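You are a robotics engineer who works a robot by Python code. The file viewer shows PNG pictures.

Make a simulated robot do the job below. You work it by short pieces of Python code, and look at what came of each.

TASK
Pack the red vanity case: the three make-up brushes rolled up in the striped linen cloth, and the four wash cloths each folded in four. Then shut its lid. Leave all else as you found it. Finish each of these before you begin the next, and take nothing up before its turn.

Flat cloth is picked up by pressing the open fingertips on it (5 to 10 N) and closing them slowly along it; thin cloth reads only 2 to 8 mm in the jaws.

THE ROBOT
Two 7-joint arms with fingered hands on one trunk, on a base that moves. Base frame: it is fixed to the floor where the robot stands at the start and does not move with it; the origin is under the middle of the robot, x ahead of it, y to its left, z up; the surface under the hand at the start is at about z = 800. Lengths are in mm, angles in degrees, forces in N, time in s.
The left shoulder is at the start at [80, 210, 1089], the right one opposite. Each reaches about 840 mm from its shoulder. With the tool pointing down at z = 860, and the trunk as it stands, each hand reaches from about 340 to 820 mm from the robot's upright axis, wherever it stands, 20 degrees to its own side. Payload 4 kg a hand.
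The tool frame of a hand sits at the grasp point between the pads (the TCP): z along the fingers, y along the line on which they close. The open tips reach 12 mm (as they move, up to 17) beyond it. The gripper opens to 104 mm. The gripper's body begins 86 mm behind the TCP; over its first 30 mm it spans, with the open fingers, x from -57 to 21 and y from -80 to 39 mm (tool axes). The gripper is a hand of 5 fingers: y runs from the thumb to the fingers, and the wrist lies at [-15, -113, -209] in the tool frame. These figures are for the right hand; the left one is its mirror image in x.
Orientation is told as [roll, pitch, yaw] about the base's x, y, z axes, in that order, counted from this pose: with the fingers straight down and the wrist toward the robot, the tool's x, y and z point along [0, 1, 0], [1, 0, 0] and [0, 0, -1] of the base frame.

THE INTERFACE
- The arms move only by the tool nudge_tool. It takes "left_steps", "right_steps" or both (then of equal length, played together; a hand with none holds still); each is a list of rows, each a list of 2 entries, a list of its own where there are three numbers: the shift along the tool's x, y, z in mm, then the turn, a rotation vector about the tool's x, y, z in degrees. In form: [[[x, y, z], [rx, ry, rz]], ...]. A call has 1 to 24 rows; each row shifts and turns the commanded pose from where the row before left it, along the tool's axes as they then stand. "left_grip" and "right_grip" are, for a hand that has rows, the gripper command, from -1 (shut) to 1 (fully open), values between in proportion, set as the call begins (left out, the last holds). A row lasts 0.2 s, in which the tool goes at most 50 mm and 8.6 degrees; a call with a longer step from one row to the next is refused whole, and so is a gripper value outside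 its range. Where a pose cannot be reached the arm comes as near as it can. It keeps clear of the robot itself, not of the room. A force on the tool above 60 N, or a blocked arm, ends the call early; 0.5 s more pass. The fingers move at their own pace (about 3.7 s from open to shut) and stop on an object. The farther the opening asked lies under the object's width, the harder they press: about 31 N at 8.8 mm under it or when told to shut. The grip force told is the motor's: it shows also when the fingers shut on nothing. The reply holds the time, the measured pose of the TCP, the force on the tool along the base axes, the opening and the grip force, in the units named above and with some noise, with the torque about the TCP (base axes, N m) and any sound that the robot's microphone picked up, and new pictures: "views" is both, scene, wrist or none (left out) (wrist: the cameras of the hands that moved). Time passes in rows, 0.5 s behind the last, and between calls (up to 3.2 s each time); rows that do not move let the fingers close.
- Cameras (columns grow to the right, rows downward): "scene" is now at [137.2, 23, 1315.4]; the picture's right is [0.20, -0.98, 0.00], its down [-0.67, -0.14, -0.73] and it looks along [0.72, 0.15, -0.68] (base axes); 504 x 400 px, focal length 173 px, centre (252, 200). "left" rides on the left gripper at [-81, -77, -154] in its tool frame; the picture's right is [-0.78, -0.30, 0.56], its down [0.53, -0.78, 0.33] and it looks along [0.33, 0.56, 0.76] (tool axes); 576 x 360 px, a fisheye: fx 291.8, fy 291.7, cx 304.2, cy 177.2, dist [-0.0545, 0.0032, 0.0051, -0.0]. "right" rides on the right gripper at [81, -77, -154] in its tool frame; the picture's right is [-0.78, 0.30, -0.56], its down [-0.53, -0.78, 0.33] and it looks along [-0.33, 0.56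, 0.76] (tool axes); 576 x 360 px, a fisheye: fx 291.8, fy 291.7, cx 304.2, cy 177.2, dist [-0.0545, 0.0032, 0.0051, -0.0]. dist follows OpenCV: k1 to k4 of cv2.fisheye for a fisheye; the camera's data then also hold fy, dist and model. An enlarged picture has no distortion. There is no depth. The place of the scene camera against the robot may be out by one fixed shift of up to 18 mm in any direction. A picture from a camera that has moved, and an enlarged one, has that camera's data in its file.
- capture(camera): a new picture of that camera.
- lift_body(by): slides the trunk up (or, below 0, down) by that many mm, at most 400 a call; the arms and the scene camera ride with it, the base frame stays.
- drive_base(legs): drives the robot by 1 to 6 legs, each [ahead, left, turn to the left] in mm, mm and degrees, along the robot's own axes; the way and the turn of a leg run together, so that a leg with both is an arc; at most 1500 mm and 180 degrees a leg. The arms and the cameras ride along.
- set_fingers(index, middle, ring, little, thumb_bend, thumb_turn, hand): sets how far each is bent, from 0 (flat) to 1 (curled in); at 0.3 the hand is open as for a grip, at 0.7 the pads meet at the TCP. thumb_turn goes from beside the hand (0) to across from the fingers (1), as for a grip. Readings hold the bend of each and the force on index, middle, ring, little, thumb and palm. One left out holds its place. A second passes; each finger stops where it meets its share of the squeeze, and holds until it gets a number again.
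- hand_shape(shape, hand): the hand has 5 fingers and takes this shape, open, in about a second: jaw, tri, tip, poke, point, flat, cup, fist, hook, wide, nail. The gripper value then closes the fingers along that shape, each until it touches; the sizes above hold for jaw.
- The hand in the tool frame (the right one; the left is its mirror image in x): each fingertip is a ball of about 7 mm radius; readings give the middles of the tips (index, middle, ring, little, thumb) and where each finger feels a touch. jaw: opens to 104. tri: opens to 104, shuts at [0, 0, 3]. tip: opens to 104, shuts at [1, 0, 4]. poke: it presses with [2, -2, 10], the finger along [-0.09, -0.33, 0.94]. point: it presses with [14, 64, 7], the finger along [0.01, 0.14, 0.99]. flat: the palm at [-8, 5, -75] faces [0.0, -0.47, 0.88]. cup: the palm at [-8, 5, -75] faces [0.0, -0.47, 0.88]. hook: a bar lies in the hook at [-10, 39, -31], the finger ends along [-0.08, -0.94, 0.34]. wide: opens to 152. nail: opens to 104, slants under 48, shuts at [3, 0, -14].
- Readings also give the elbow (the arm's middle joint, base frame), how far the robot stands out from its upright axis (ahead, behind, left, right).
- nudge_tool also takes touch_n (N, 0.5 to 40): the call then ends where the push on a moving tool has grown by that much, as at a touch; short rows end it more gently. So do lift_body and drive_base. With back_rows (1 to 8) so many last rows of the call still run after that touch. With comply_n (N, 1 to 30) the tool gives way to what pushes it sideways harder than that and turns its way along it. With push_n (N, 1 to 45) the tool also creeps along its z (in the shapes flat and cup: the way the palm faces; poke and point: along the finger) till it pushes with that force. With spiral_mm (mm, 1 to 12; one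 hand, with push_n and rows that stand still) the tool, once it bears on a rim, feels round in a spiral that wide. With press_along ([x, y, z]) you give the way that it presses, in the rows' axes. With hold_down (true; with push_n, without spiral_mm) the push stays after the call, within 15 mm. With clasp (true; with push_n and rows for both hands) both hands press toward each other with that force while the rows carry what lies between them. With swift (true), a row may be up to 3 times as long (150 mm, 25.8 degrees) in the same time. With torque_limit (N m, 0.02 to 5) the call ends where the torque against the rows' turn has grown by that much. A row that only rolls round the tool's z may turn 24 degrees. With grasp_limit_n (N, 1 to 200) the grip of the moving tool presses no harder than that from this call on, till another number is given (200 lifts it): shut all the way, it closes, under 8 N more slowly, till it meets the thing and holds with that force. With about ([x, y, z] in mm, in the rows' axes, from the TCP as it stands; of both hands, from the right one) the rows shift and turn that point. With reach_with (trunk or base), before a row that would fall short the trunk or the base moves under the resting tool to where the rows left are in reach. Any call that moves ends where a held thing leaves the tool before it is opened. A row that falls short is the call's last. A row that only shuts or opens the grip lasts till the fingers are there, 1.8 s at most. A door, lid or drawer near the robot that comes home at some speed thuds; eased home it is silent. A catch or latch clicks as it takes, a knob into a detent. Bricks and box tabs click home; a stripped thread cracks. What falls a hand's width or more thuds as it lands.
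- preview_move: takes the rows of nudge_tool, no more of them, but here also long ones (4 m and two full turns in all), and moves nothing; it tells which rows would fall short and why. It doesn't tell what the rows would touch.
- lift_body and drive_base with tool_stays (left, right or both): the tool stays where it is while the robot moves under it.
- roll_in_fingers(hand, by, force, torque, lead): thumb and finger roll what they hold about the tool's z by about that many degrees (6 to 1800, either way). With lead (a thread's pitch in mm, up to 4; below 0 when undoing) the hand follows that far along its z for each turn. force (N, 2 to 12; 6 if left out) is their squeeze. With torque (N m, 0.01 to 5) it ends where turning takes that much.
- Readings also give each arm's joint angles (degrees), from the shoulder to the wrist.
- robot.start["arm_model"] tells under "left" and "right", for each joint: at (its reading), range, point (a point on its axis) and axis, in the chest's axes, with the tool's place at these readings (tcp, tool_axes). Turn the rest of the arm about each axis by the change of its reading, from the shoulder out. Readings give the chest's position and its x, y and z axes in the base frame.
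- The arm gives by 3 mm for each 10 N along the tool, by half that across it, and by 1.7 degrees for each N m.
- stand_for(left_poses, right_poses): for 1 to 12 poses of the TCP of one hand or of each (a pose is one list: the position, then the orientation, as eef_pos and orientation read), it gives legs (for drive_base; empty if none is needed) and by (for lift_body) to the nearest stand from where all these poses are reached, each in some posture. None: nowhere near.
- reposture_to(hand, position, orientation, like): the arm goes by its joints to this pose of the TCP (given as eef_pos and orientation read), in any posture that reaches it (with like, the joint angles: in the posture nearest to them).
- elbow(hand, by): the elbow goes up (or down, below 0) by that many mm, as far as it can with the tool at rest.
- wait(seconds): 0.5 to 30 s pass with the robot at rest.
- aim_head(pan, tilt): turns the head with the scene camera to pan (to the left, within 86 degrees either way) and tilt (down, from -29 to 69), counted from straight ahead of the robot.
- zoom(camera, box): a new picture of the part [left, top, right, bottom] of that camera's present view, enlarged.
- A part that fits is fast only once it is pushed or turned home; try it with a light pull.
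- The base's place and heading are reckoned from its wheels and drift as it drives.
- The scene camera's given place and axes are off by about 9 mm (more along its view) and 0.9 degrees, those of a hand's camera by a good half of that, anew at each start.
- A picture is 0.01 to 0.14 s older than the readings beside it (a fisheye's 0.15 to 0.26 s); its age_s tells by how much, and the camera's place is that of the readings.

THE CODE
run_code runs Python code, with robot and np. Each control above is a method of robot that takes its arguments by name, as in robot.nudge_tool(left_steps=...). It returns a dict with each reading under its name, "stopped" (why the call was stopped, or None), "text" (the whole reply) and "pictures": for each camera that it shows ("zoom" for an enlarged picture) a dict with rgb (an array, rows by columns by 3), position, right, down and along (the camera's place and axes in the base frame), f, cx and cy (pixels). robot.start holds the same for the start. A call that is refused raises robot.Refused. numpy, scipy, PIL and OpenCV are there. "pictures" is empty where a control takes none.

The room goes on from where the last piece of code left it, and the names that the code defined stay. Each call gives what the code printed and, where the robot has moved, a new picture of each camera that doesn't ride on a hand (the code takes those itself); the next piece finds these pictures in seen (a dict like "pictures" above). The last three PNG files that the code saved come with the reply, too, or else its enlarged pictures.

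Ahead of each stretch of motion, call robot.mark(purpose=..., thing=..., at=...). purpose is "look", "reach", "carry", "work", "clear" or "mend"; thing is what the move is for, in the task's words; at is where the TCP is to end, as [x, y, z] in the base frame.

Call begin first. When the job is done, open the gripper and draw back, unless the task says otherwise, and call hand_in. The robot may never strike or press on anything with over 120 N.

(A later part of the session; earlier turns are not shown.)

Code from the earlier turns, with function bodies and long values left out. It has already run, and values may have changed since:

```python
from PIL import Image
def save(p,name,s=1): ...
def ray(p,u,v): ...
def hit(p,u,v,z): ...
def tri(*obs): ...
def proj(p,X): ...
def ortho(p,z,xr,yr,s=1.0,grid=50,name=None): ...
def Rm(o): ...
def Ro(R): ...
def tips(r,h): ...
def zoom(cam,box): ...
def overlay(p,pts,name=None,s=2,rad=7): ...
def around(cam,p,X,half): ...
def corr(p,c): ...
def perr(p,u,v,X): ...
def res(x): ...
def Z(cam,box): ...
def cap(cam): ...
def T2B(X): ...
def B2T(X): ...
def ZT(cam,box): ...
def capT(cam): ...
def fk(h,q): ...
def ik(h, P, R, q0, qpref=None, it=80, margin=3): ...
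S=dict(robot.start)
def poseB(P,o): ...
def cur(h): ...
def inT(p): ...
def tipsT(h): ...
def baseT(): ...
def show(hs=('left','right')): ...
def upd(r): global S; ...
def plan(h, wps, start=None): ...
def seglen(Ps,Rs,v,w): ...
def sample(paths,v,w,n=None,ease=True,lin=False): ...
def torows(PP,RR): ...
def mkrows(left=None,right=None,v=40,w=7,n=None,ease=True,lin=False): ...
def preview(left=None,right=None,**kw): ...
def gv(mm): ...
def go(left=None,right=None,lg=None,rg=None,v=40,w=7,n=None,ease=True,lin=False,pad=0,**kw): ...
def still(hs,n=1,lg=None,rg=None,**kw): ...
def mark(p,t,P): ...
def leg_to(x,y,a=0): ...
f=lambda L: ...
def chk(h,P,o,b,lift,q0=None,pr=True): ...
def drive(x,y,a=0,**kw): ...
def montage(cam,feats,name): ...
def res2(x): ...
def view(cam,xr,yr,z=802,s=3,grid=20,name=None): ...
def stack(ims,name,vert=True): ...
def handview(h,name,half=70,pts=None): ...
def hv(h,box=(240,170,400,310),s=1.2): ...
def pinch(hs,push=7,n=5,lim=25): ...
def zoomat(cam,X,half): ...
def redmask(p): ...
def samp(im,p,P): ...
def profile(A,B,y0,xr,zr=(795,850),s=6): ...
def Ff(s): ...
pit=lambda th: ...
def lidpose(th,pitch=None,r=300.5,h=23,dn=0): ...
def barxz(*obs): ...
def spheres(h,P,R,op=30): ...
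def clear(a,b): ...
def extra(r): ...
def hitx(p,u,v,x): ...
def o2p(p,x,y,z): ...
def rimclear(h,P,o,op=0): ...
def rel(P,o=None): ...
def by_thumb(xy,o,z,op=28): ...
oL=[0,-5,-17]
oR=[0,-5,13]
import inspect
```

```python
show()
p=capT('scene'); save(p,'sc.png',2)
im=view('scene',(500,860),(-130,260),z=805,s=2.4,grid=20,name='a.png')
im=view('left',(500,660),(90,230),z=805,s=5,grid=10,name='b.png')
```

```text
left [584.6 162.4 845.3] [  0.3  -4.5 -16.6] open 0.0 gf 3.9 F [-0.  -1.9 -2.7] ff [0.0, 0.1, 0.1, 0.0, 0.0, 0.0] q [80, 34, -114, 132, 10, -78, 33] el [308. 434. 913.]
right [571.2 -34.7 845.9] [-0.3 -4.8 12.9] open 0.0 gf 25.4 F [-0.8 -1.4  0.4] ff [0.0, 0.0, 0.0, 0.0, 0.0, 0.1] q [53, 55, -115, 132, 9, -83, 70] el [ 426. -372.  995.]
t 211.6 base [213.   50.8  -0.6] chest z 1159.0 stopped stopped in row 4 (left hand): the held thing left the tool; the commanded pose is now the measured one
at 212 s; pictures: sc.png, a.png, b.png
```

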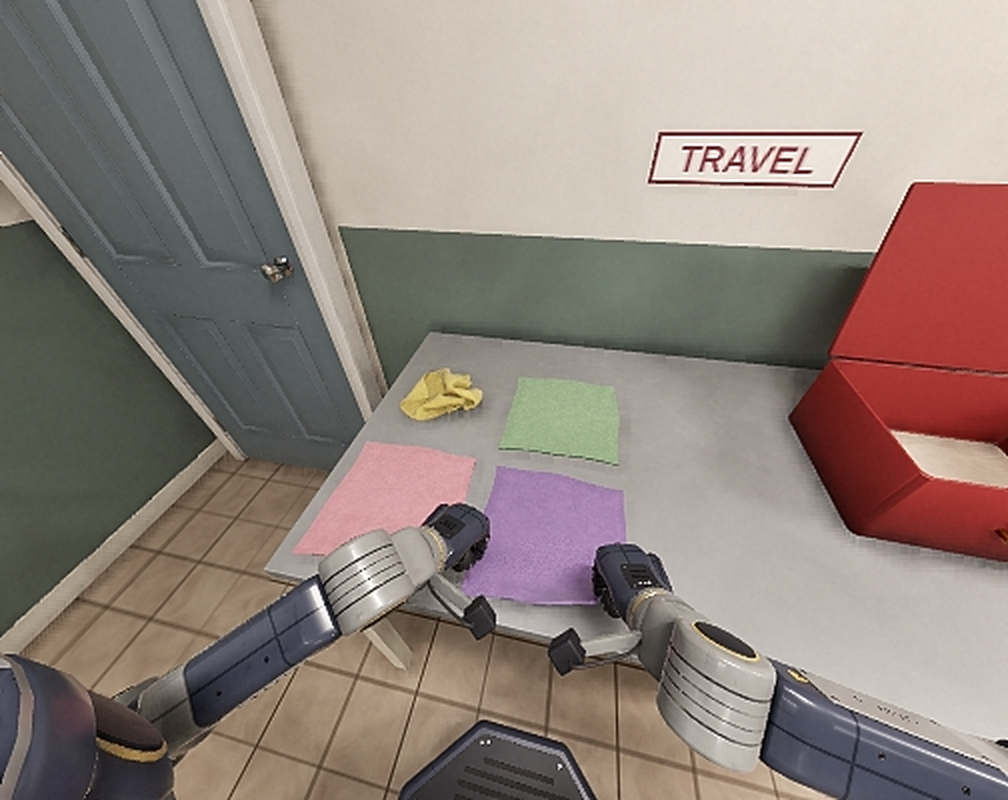

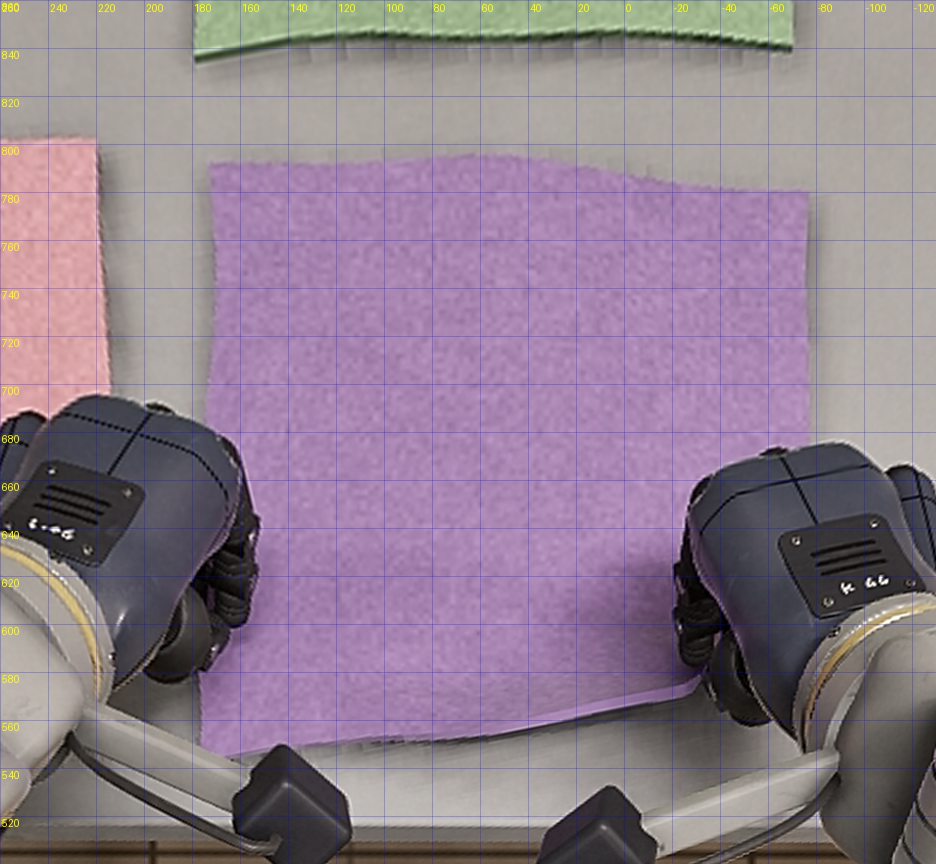

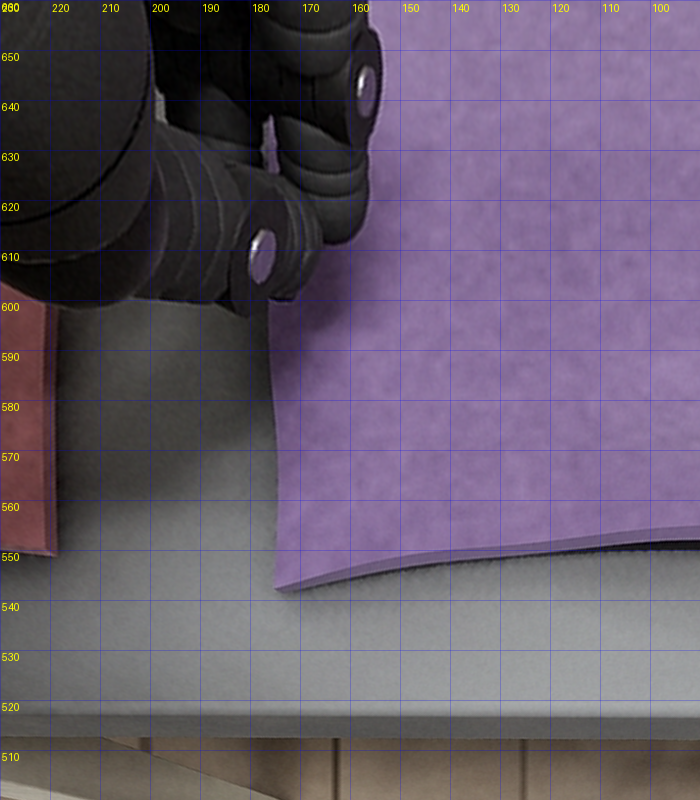

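```python
oL2=[0,-6,-17]
PL=by_thumb((537,152),oL2,815); print(PL, rel(PL,oL2))
mark('mend','purple wash cloth',PL)
r=go(left=[(PL+[2,0,14],oL2),(PL,oL2)],lg=28,v=10,n=6)
show(); print(tipsT('left').round(1))
hv('left').save('a.png')
im=view('left',(500,620),(100,210),z=805,s=6,grid=10,name='b.png')
```

```text
[557.1 145.8 815. ] (array([771.7, 190.8, 815. ]), [0, -6, np.float64(-17.6)])
left [556.9 145.8 815. ] [ -0.1  -5.7 -17. ] open 27.1 gf 0.1 F [-0.3 -1.   1.6] ff [0.1, 0.1, 0.0, 0.0, 0.1, 0.0] q [86, 37, -132, 132, -2, -71, 44] el [296. 454. 929.]
right [570.9 -34.6 845.7] [-0.2 -4.8 12.8] open 0.0 gf 24.7 F [-0.6 -1.5  0.4] ff [0.0, 0.0, 0.0, 0.0, 0.0, 0.1] q [53, 55, -115, 132, 9, -83, 70] el [ 426. -372.  995.]
t 213.4 base [213.   50.8  -0.6] chest z 1159.0 stopped None
[[575.1 133.8 812.9]
 [580.5 149.9 813.8]
 [585.2 166.5 816.8]
 [591.7 180.4 829.8]
 [536.9 151.9 810. ]]
at 213 s; pictures: scene, a.png, b.png
```

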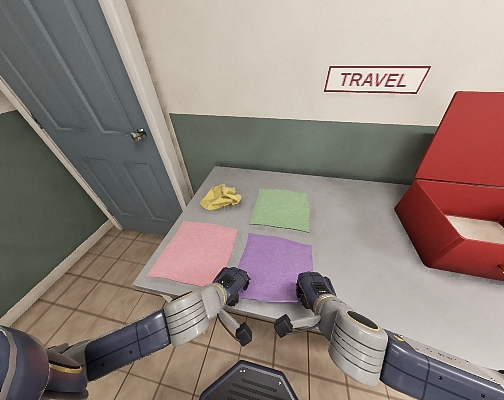

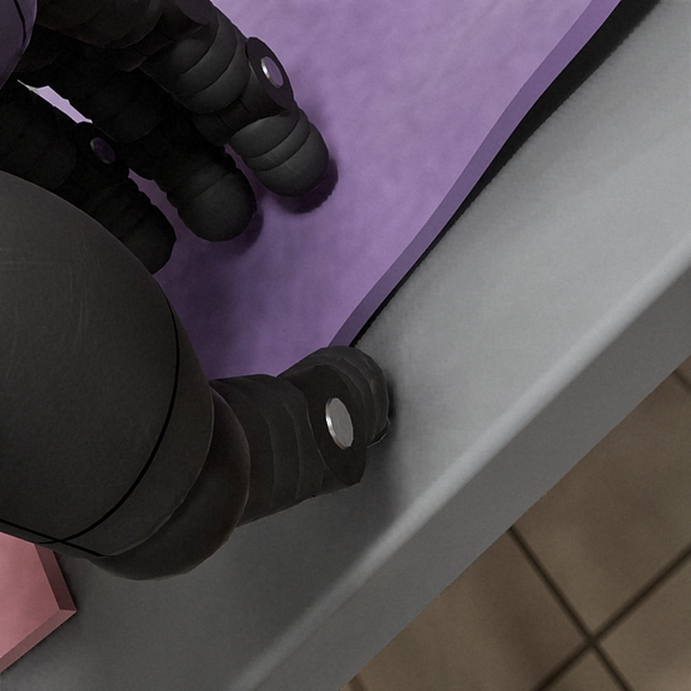

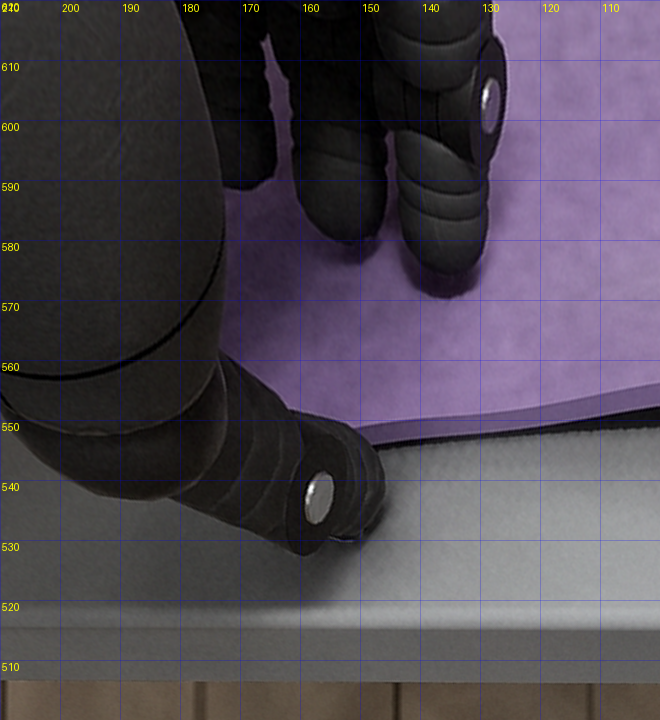

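```python
pinch(['left'])
print(tipsT('left').round(1))
hv('left').save('a.png')
im=view('scene',(500,860),(-130,260),z=805,s=2,grid=20,name='b.png')
```

```text
left [556.9 145.  814.1] [  0.1  -6.4 -17. ] open 0.0 gf 25.4 F [-0.  -0.9  7.2] ff [0.0, 0.1, 0.0, 0.0, 0.0, 0.0] q [86, 38, -133, 131, -3, -70, 45] el [295. 456. 930.]
t 216.3 base [213.   50.8  -0.6] chest z 1159.0 stopped None
[[557.  138.7 809.9]
 [566.6 153.8 810.2]
 [565.3 171.8 813.4]
 [570.1 185.2 826.1]
 [553.2 145.7 812.1]]
at 216 s; pictures: scene, a.png, b.png
```

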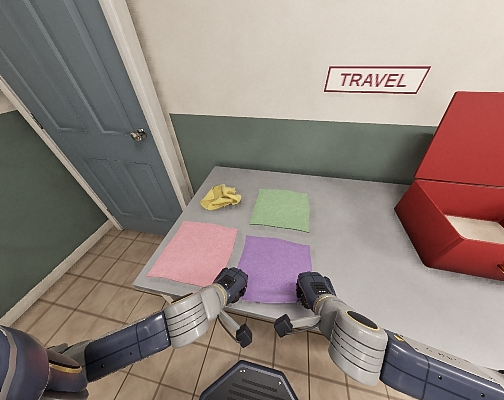

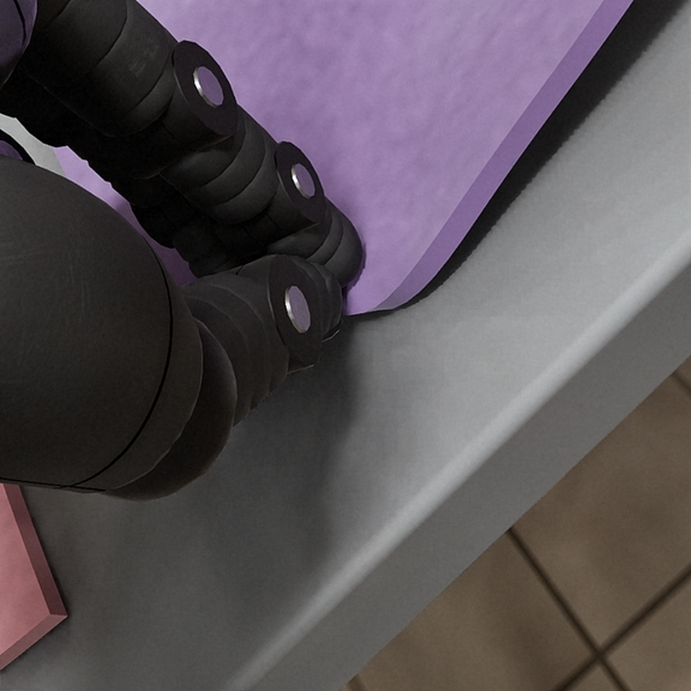

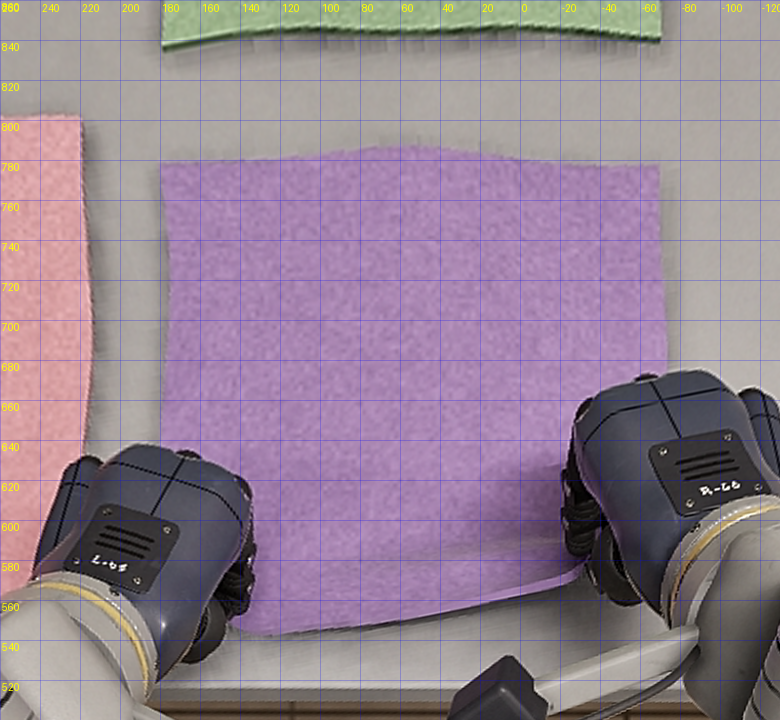

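```python
mark('work','purple wash cloth',(775,148,822))
r=go(left=[((566,146,838),oL),((590,147,868),oL)],right=[((578,-38,855),oR),((590,-42,868),oR)],v=15,n=5)
show()
stack([hv('left',(200,130,440,330),0.9),hv('right',(200,130,440,330),0.9)],'a.png',vert=False)
im=view('scene',(500,860),(-130,260),z=805,s=2,grid=20,name='b.png')
```

```text
left [591.  148.4 863.5] [ -0.2  -4.7 -16.9] open 0.7 gf 3.4 F [-0.4 -2.8 -0.9] ff [0.1, 0.0, 0.0, 0.0, 0.1, 0.1] q [71, 29, -104, 132, 10, -84, 31] el [326. 408. 899.]
right [590.2 -42.1 868.7] [-0.2 -4.8 12.8] open 0.0 gf 25.1 F [-0.6 -0.4  0.3] ff [0.0, 0.0, 0.0, 0.0, 0.1, 0.0] q [53, 58, -106, 132, 17, -83, 66] el [ 431. -376. 1004.]
t 218.5 base [213.   50.8  -0.6] chest z 1159.0 stopped None
at 219 s; pictures: scene, a.png, b.png
```

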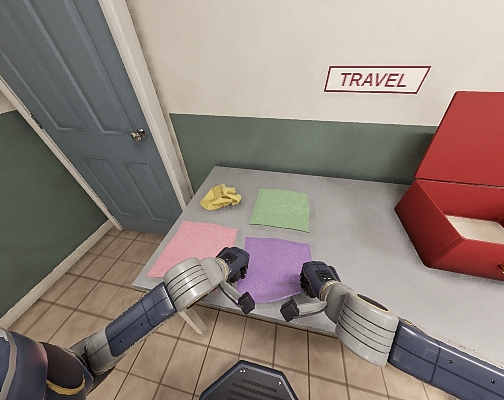

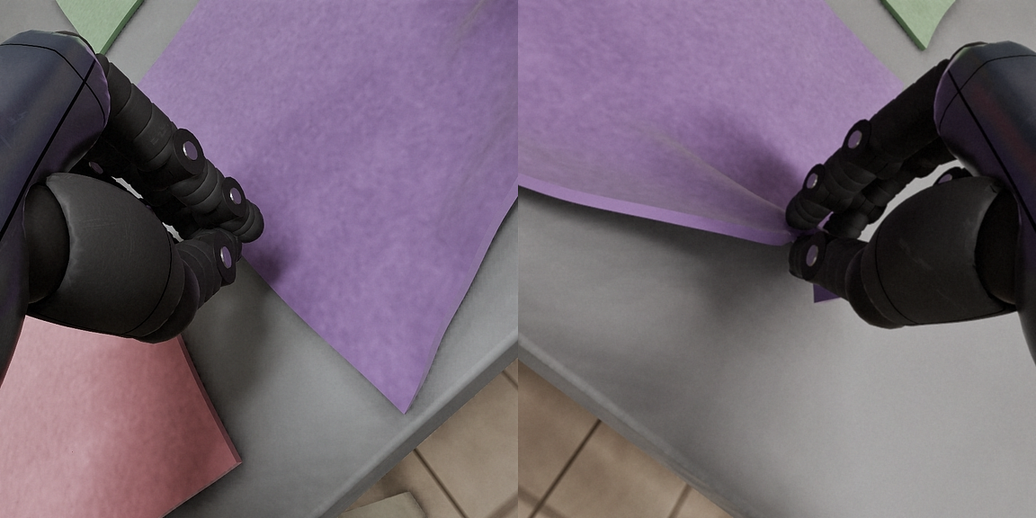

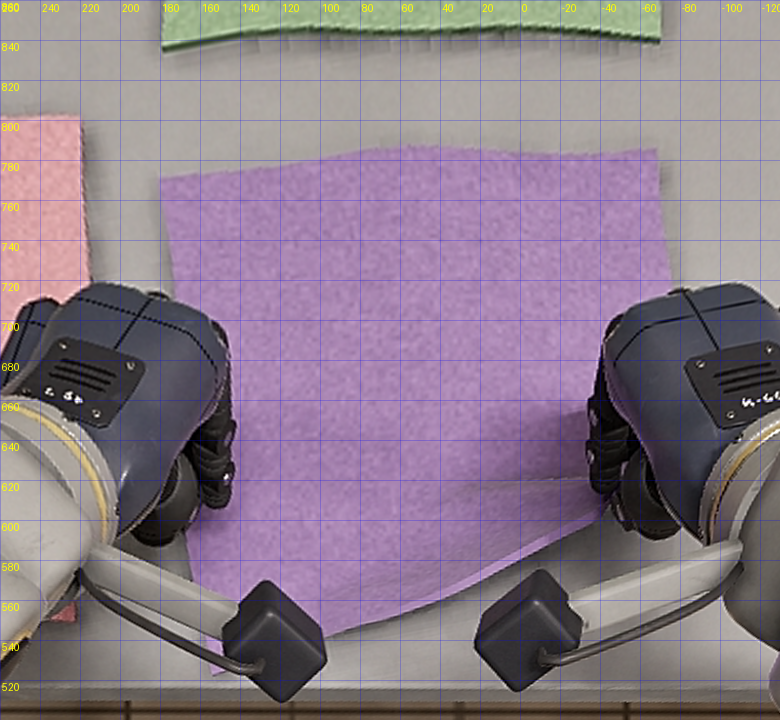

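```python
im=view('left',(500,640),(80,220),z=805,s=6,grid=10,name='b.png')
z=zoom('right',(225,205,305,285)); Image.fromarray(z['rgb']).save('a.png')
print(tipsT('right').round(1))
```

```text
[[594.8 -33.5 863.6]
 [596.9 -50.7 865.3]
 [595.5 -68.6 868.3]
 [601.  -82.8 881.5]
 [581.7 -45.3 865. ]]
at 219 s; pictures: b.png, a.png
```

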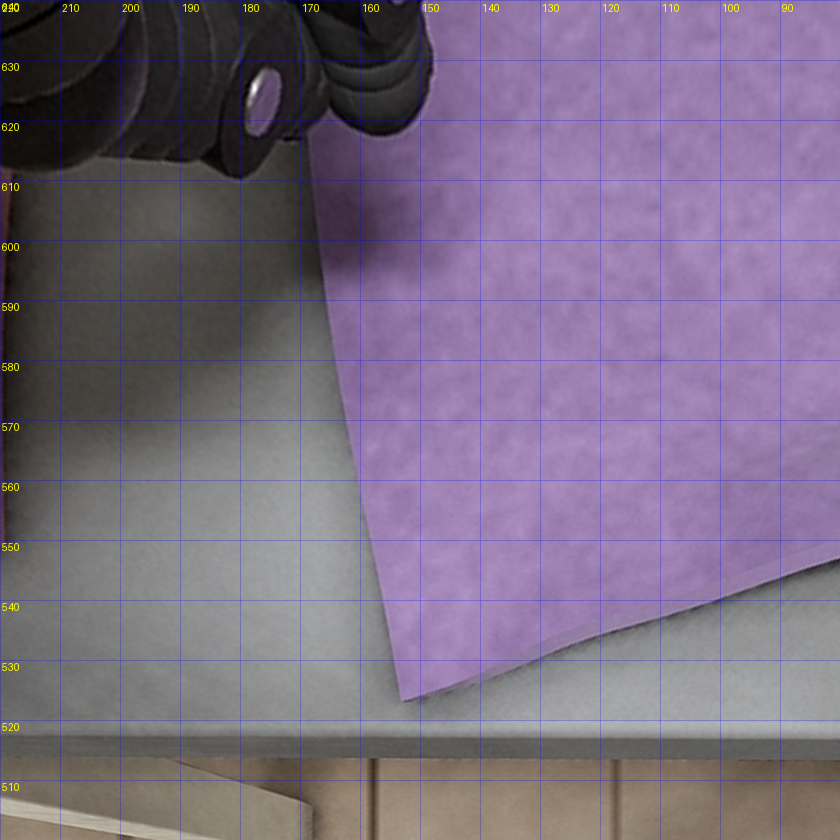

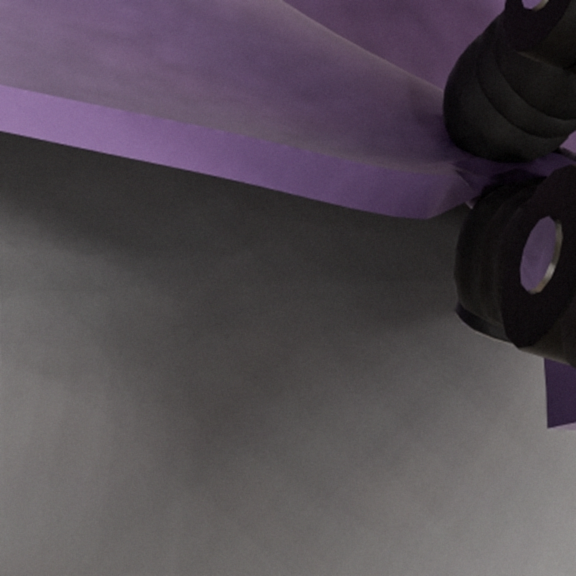

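```python
oL3=[0,-3,-15]
PL=by_thumb((537,144),oL3,818,op=36); print(PL, rel(PL,oL3))
print(clear(spheres('left',PL,Rm(oL3),36),spheres('right',*cur('right'),0)))
mark('mend','purple wash cloth',PL)
r=go(left=[(PL+[6,2,18],oL3),(PL,oL3)],lg=36,v=15,n=7)
show(['left']); print(tipsT('left').round(1))
a=hv('left',(220,150,420,330),0.9)
if not r['stopped']:
    pinch(['left'],n=6)
    print(tipsT('left').round(1))
stack([a,hv('left',(220,150,420,330),0.9)],'a.png',vert=False)
im=view('scene',(500,860),(-130,260),z=805,s=2,grid=20,name='b.png')
```

```text
[561.4 137.4 818. ] (array([775.9, 182.4, 818. ]), [0, -3, np.float64(-15.6)])
(32, [458.0, 81.0, 968.0], [485.0, 18.0, 1015.0])
left [560.9 137.8 817.9] [ -0.   -3.  -15.1] open 36.8 gf 0.1 F [ 0.2 -0.6  1.7] ff [0.0, 0.0, 0.1, 0.0, 0.0, 0.0] q [80, 32, -125, 130, 0, -78, 42] el [310. 431. 911.]
t 220.4 base [213.   50.8  -0.6] chest z 1159.1 stopped None
[[583.4 124.9 815.8]
 [589.2 142.1 815.8]
 [592.7 158.1 819.4]
 [597.  172.6 831.4]
 [535.9 144.2 813.1]]
left [561.3 137.8 815.1] [ -0.   -3.  -15.1] open 0.0 gf 25.2 F [ 0.6 -0.1  6.7] ff [0.0, 0.0, 0.1, 0.0, 0.1, 0.0] q [80, 32, -126, 130, 0, -78, 43] el [309. 432. 912.]
t 224.5 base [213.   50.8  -0.6] chest z 1159.1 stopped None
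[[564.9 130.8 810.6]
 [564.9 151.2 812.8]
 [567.5 164.6 815.2]
 [574.  178.8 827.3]
 [553.8 139.9 812.2]]
at 225 s; pictures: scene, a.png, b.png
```

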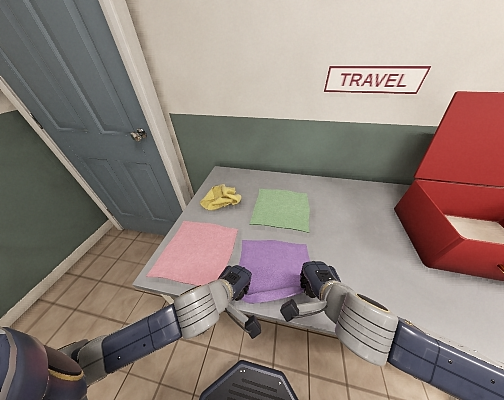

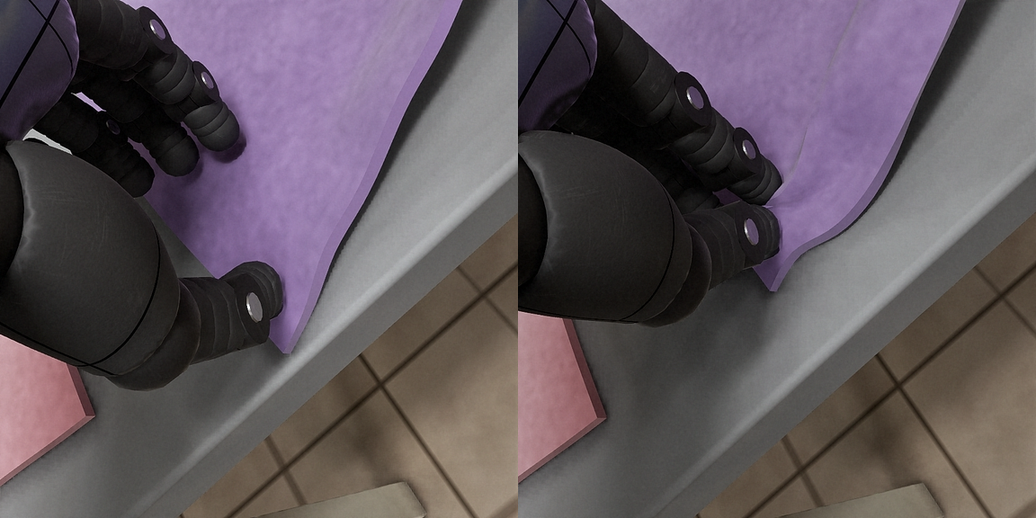

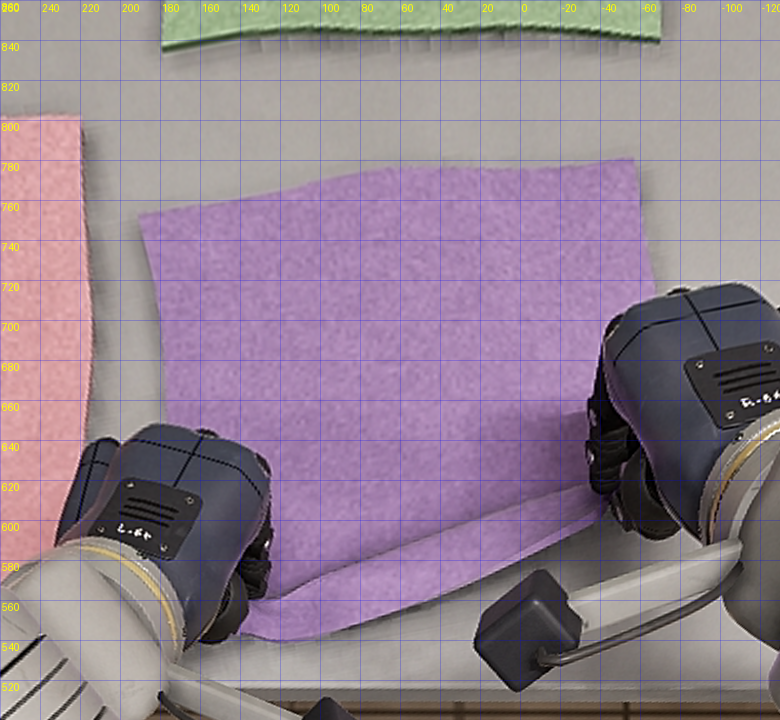

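```python
mark('work','purple wash cloth',(740,160,822))
r=go(left=[((566,139,842),oL3),((586,145,878),oL3),((625,151,897),oL3)],right=[((600,-41,880),oR),((615,-39,895),oR),((640,-36,905),oR)],v=18,n=7)
show()
stack([hv('left',(200,130,440,330),0.9),hv('right',(200,130,440,330),0.9)],'a.png',vert=False)
im=view('scene',(500,860),(-130,260),z=805,s=2,grid=20,name='b.png')
```

```text
left [625.3 150.9 894.1] [  0.1  -3.  -15.1] open 0.0 gf 25.0 F [-0.1 -1.3 -1.8] ff [0.1, 0.0, 0.1, 0.1, 0.0, 0.1] q [48, 31, -75, 128, 16, -95, 28] el [382. 384. 898.]
right [640.  -35.6 904.9] [ 0.2 -5.2 13.2] open 0.0 gf 25.3 F [-2.7 -0.2 -0.6] ff [0.1, 0.1, 0.0, 0.0, 0.0, 0.0] q [46, 63, -91, 125, 30, -84, 61] el [ 464. -365. 1022.]
t 226.4 base [213.   50.8  -0.6] chest z 1158.2 stopped None
at 227 s; pictures: scene, a.png, b.png
```

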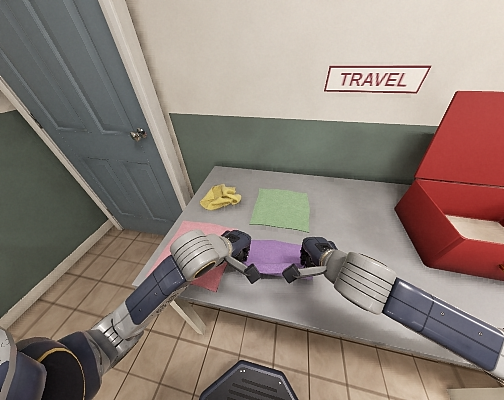

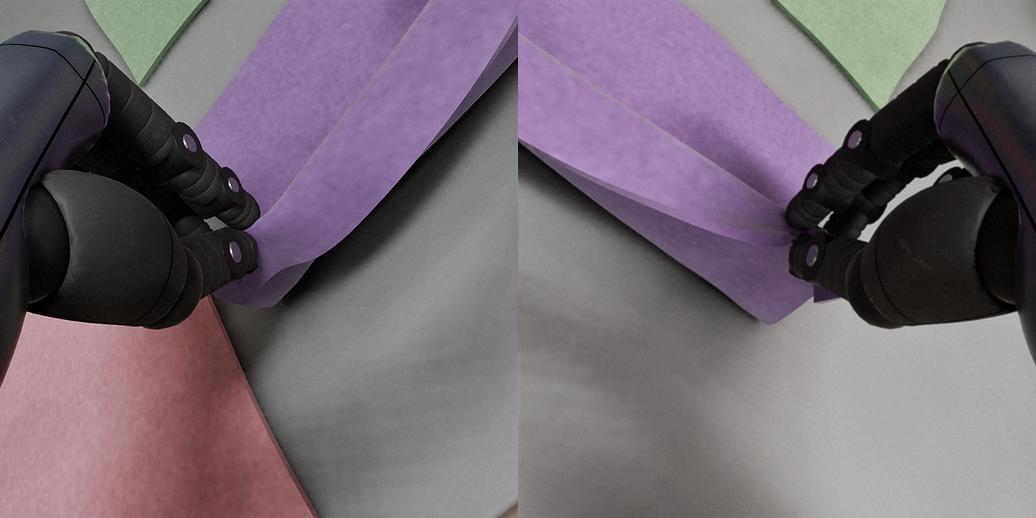

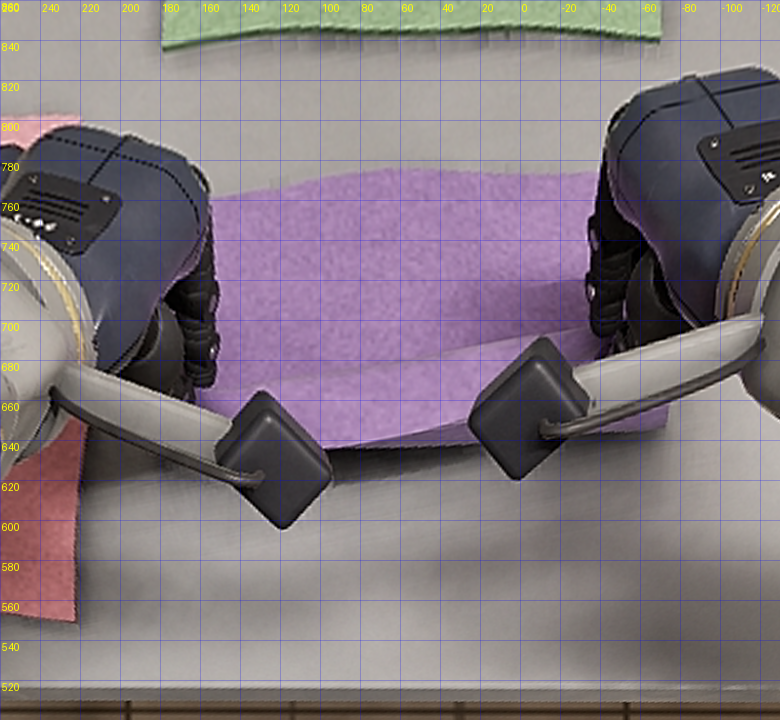

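```python
a=view('left',(580,840),(20,240),z=805,s=3,grid=20)
b=view('right',(580,840),(-110,110),z=805,s=3,grid=20)
stack([a,b],'a.png',vert=False)
stack([hv('left',(270,200,370,300),0.9),hv('right',(270,200,370,300),0.9)],'b.png',vert=False)
```

```text
at 227 s; pictures: a.png, b.png
```

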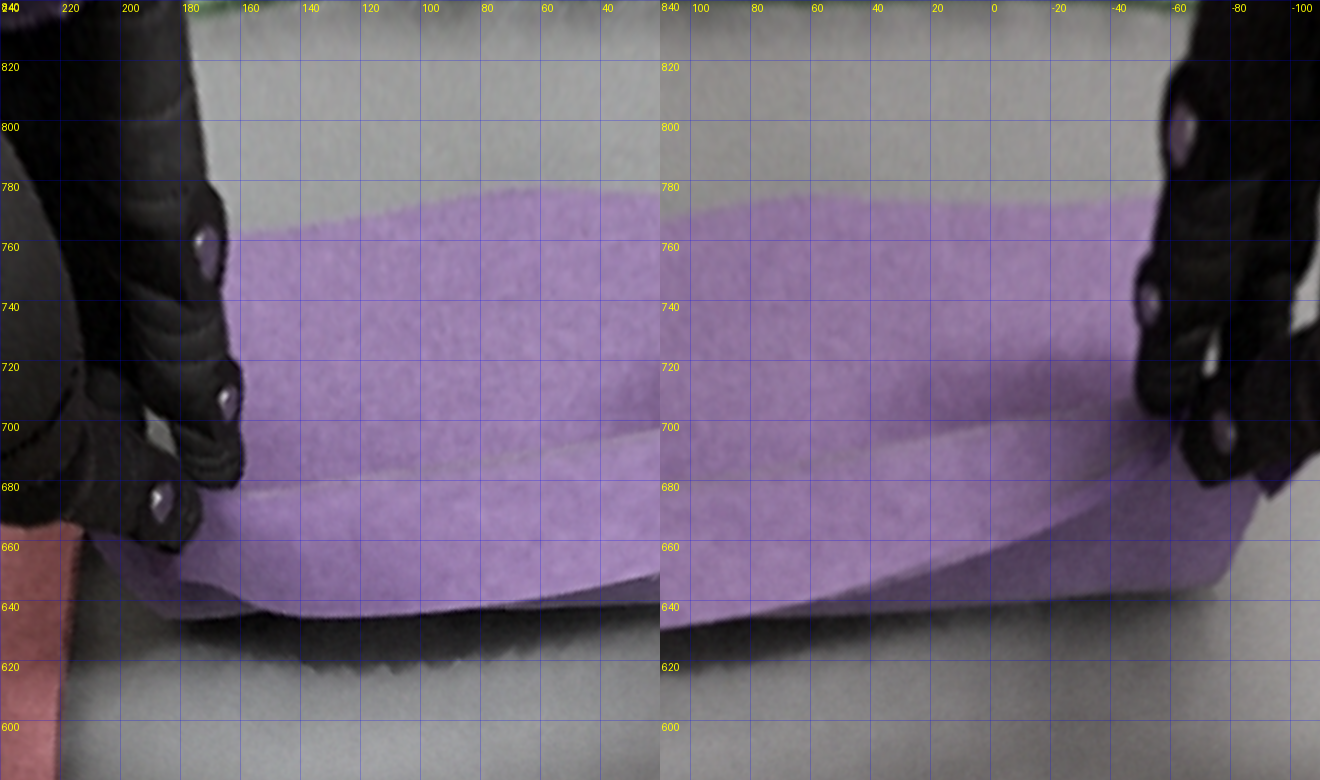

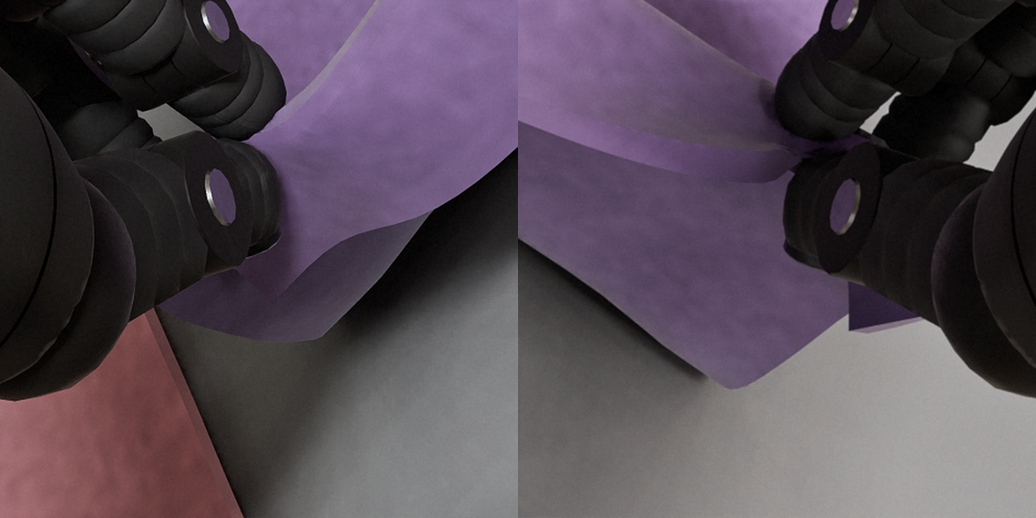

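```python
oa=[0,5,-15]; ob=[0,3,13]
mark('work','purple wash cloth',(735,159,828))
r=go(left=[((680,155,884),[0,0,-15]),((722,158,852),oa),((735,159,828),oa)],right=[((705,-33,893),[0,-2,13]),((755,-31,856),ob),((770,-31,828),ob)],v=20,n=9)
show()
stack([hv('left',(200,130,440,330),0.9),hv('right',(200,130,440,330),0.9)],'a.png',vert=False)
a=view('left',(600,840),(20,240),z=810,s=3,grid=20)
b=view('right',(600,840),(-110,110),z=810,s=3,grid=20)
stack([a,b],'b.png',vert=False)
im=view('scene',(560,860),(-130,260),z=808,s=2,grid=20,name='c.png')
```

```text
left [734.9 158.8 828.2] [ -0.1   5.  -14.9] open 0.0 gf 24.9 F [-0.  -3.7  2.6] ff [0.0, 0.1, 0.0, 0.0, 0.0, 0.1] q [35, 40, -64, 96, 26, -81, 23] el [440. 382. 926.]
right [770.2 -31.2 827.6] [ 0.1  3.1 13.3] open 0.0 gf 25.1 F [-0.5  0.4 -0.9] ff [0.0, 0.0, 0.0, 0.0, 0.1, 0.0] q [32, 63, -86, 87, 40, -67, 44] el [ 508. -319. 1023.]
t 228.8 base [213.   50.8  -0.6] chest z 1159.5 stopped None
at 229 s; pictures: scene, a.png, b.png, c.png
```

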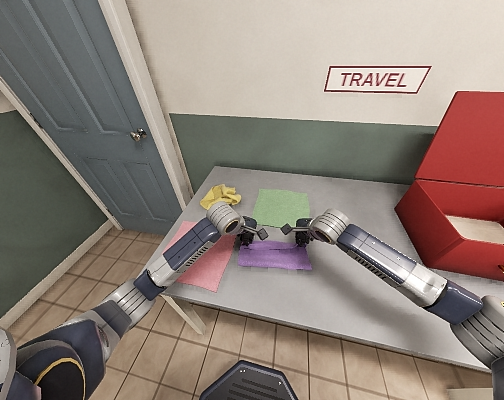

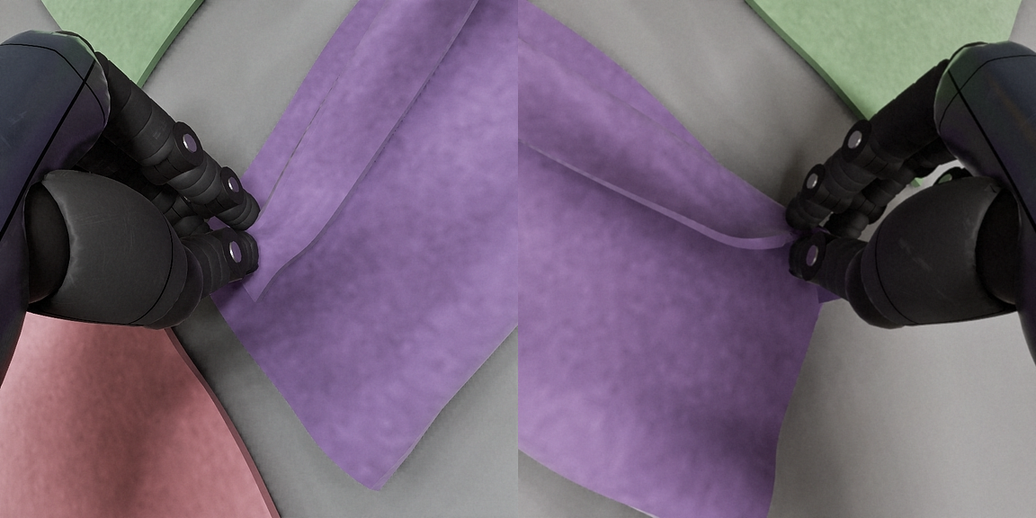

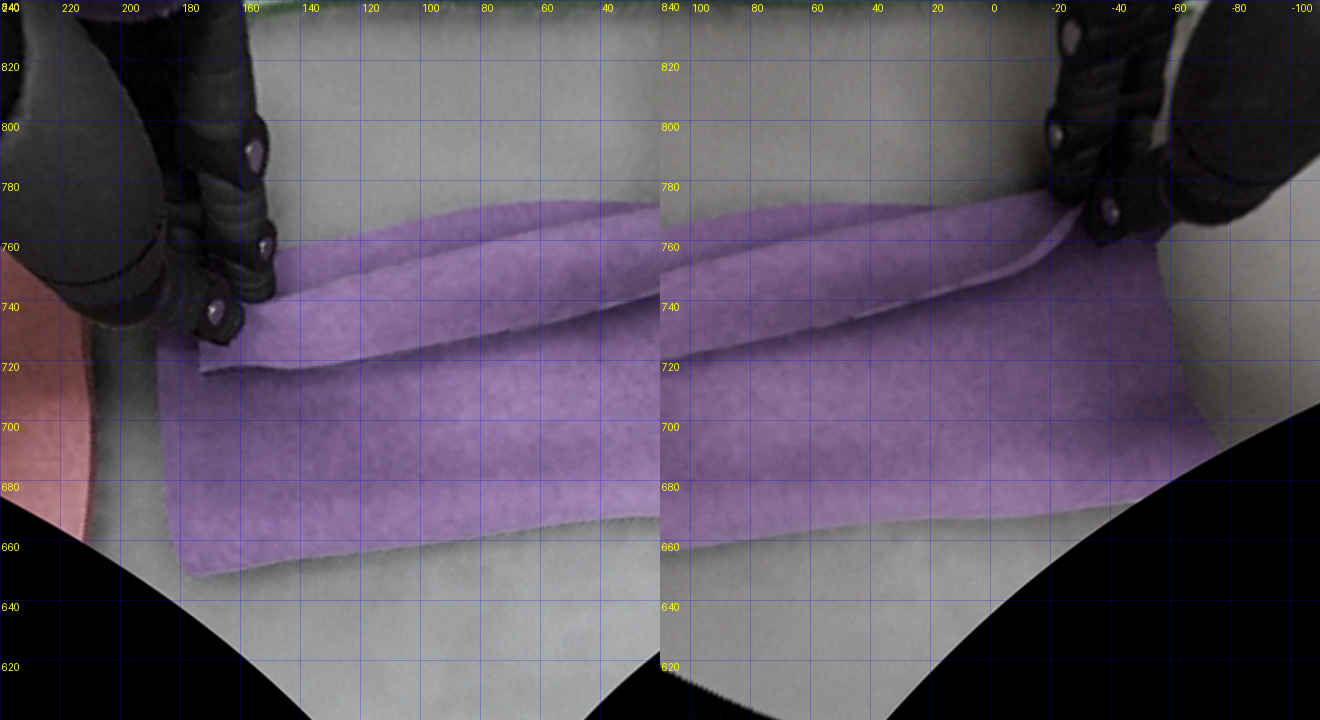

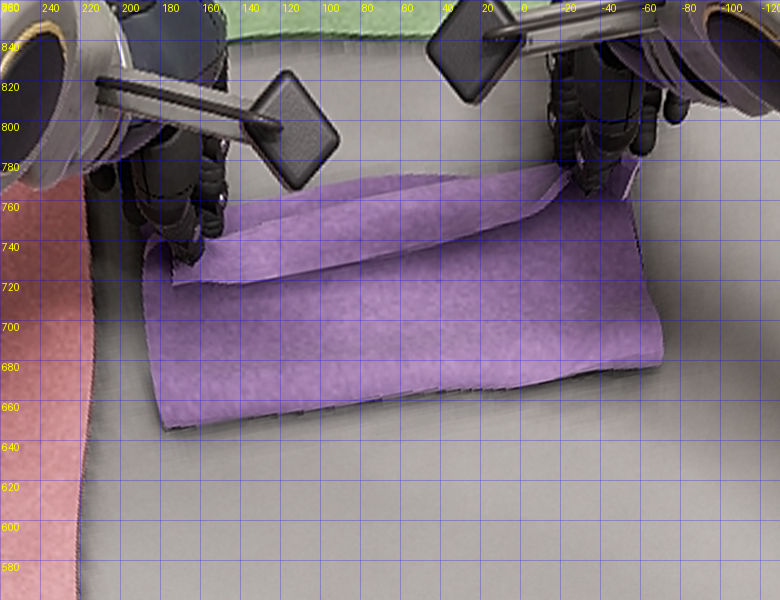

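```python
r=go(left=[((730,159,823),oa)],right=[((767,-32,823),ob)],n=2)
mark('clear','purple wash cloth',(725,190,900))
r=go(left=[((730,159,828),oa),((729,162,850),oa),((722,190,900),[0,0,-15])],right=[((767,-32,828),ob),((765,-33,850),ob),((750,-45,900),[0,0,25])],lg=45,rg=60,v=12,n=11)
show()
im=view('scene',(560,860),(-130,260),z=808,s=2.4,grid=20,name='c.png')
stack([Image.fromarray(capT('left')['rgb']),Image.fromarray(capT('right')['rgb'])],'a.png',vert=False)
```

```text
left [721.7 190.2 899.1] [  0.1   0.4 -14.9] open 45.8 gf 0.0 F [ 1.5 -2.8 -2. ] ff [0.0, 0.0, 0.1, 0.0, 0.1, 0.0] q [40, 44, -60, 107, 31, -89, 21] el [438. 403. 937.]
right [750.1 -45.4 899.8] [ 0.2  0.  25.1] open 59.6 gf 0.1 F [-0.9  0.5 -0.2] ff [0.0, 0.0, 0.0, 0.1, 0.0, 0.0] q [40, 69, -82, 97, 52, -67, 31] el [ 493. -355. 1052.]
t 232.4 base [213.   50.8  -0.6] chest z 1159.5 stopped None
at 232 s; pictures: scene, c.png, a.png
```

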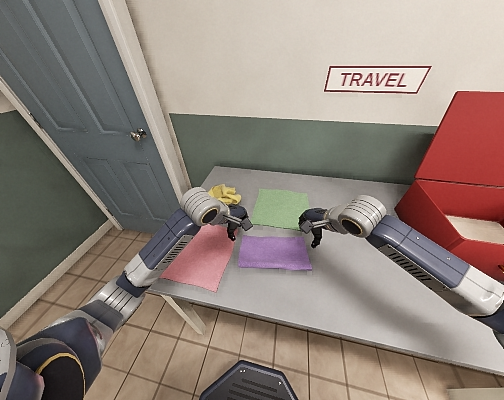

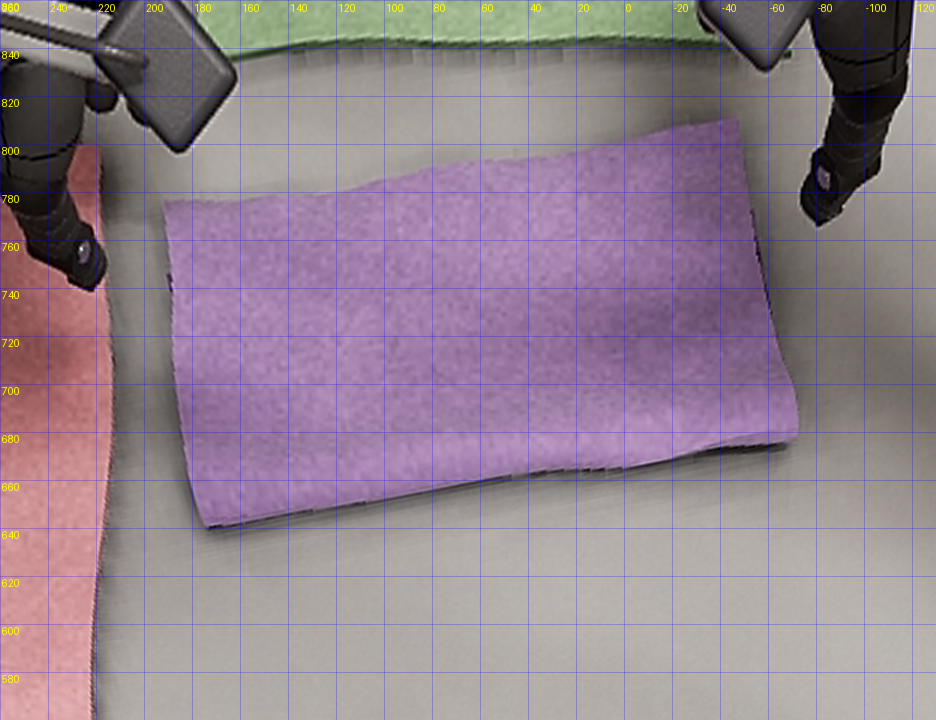

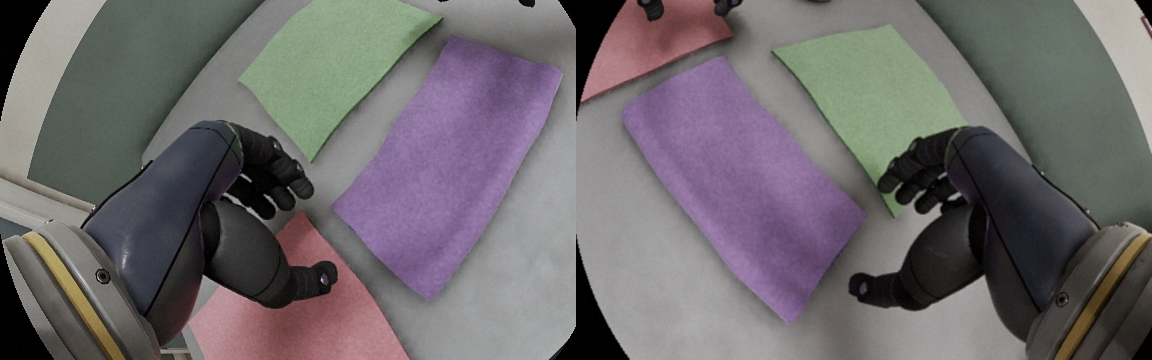

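```python
a=zoomat('left',(710,183,808),75); b=zoomat('right',(740,-58,808),75)
print(type(a))
def I(z): return z if isinstance(z,Image.Image) else Image.fromarray(z['rgb'])
c=zoomat('scene',(710,183,808),22); d=zoomat('scene',(740,-58,808),22)
stack([I(a),I(b)],'a.png',vert=False); stack([I(c),I(d)],'b.png',vert=False)
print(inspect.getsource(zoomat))
```

```text
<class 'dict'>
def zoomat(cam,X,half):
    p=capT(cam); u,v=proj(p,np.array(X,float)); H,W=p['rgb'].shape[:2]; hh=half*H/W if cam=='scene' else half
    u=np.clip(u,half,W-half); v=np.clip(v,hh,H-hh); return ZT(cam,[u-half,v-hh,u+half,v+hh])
at 232 s; pictures: a.png, b.png
```

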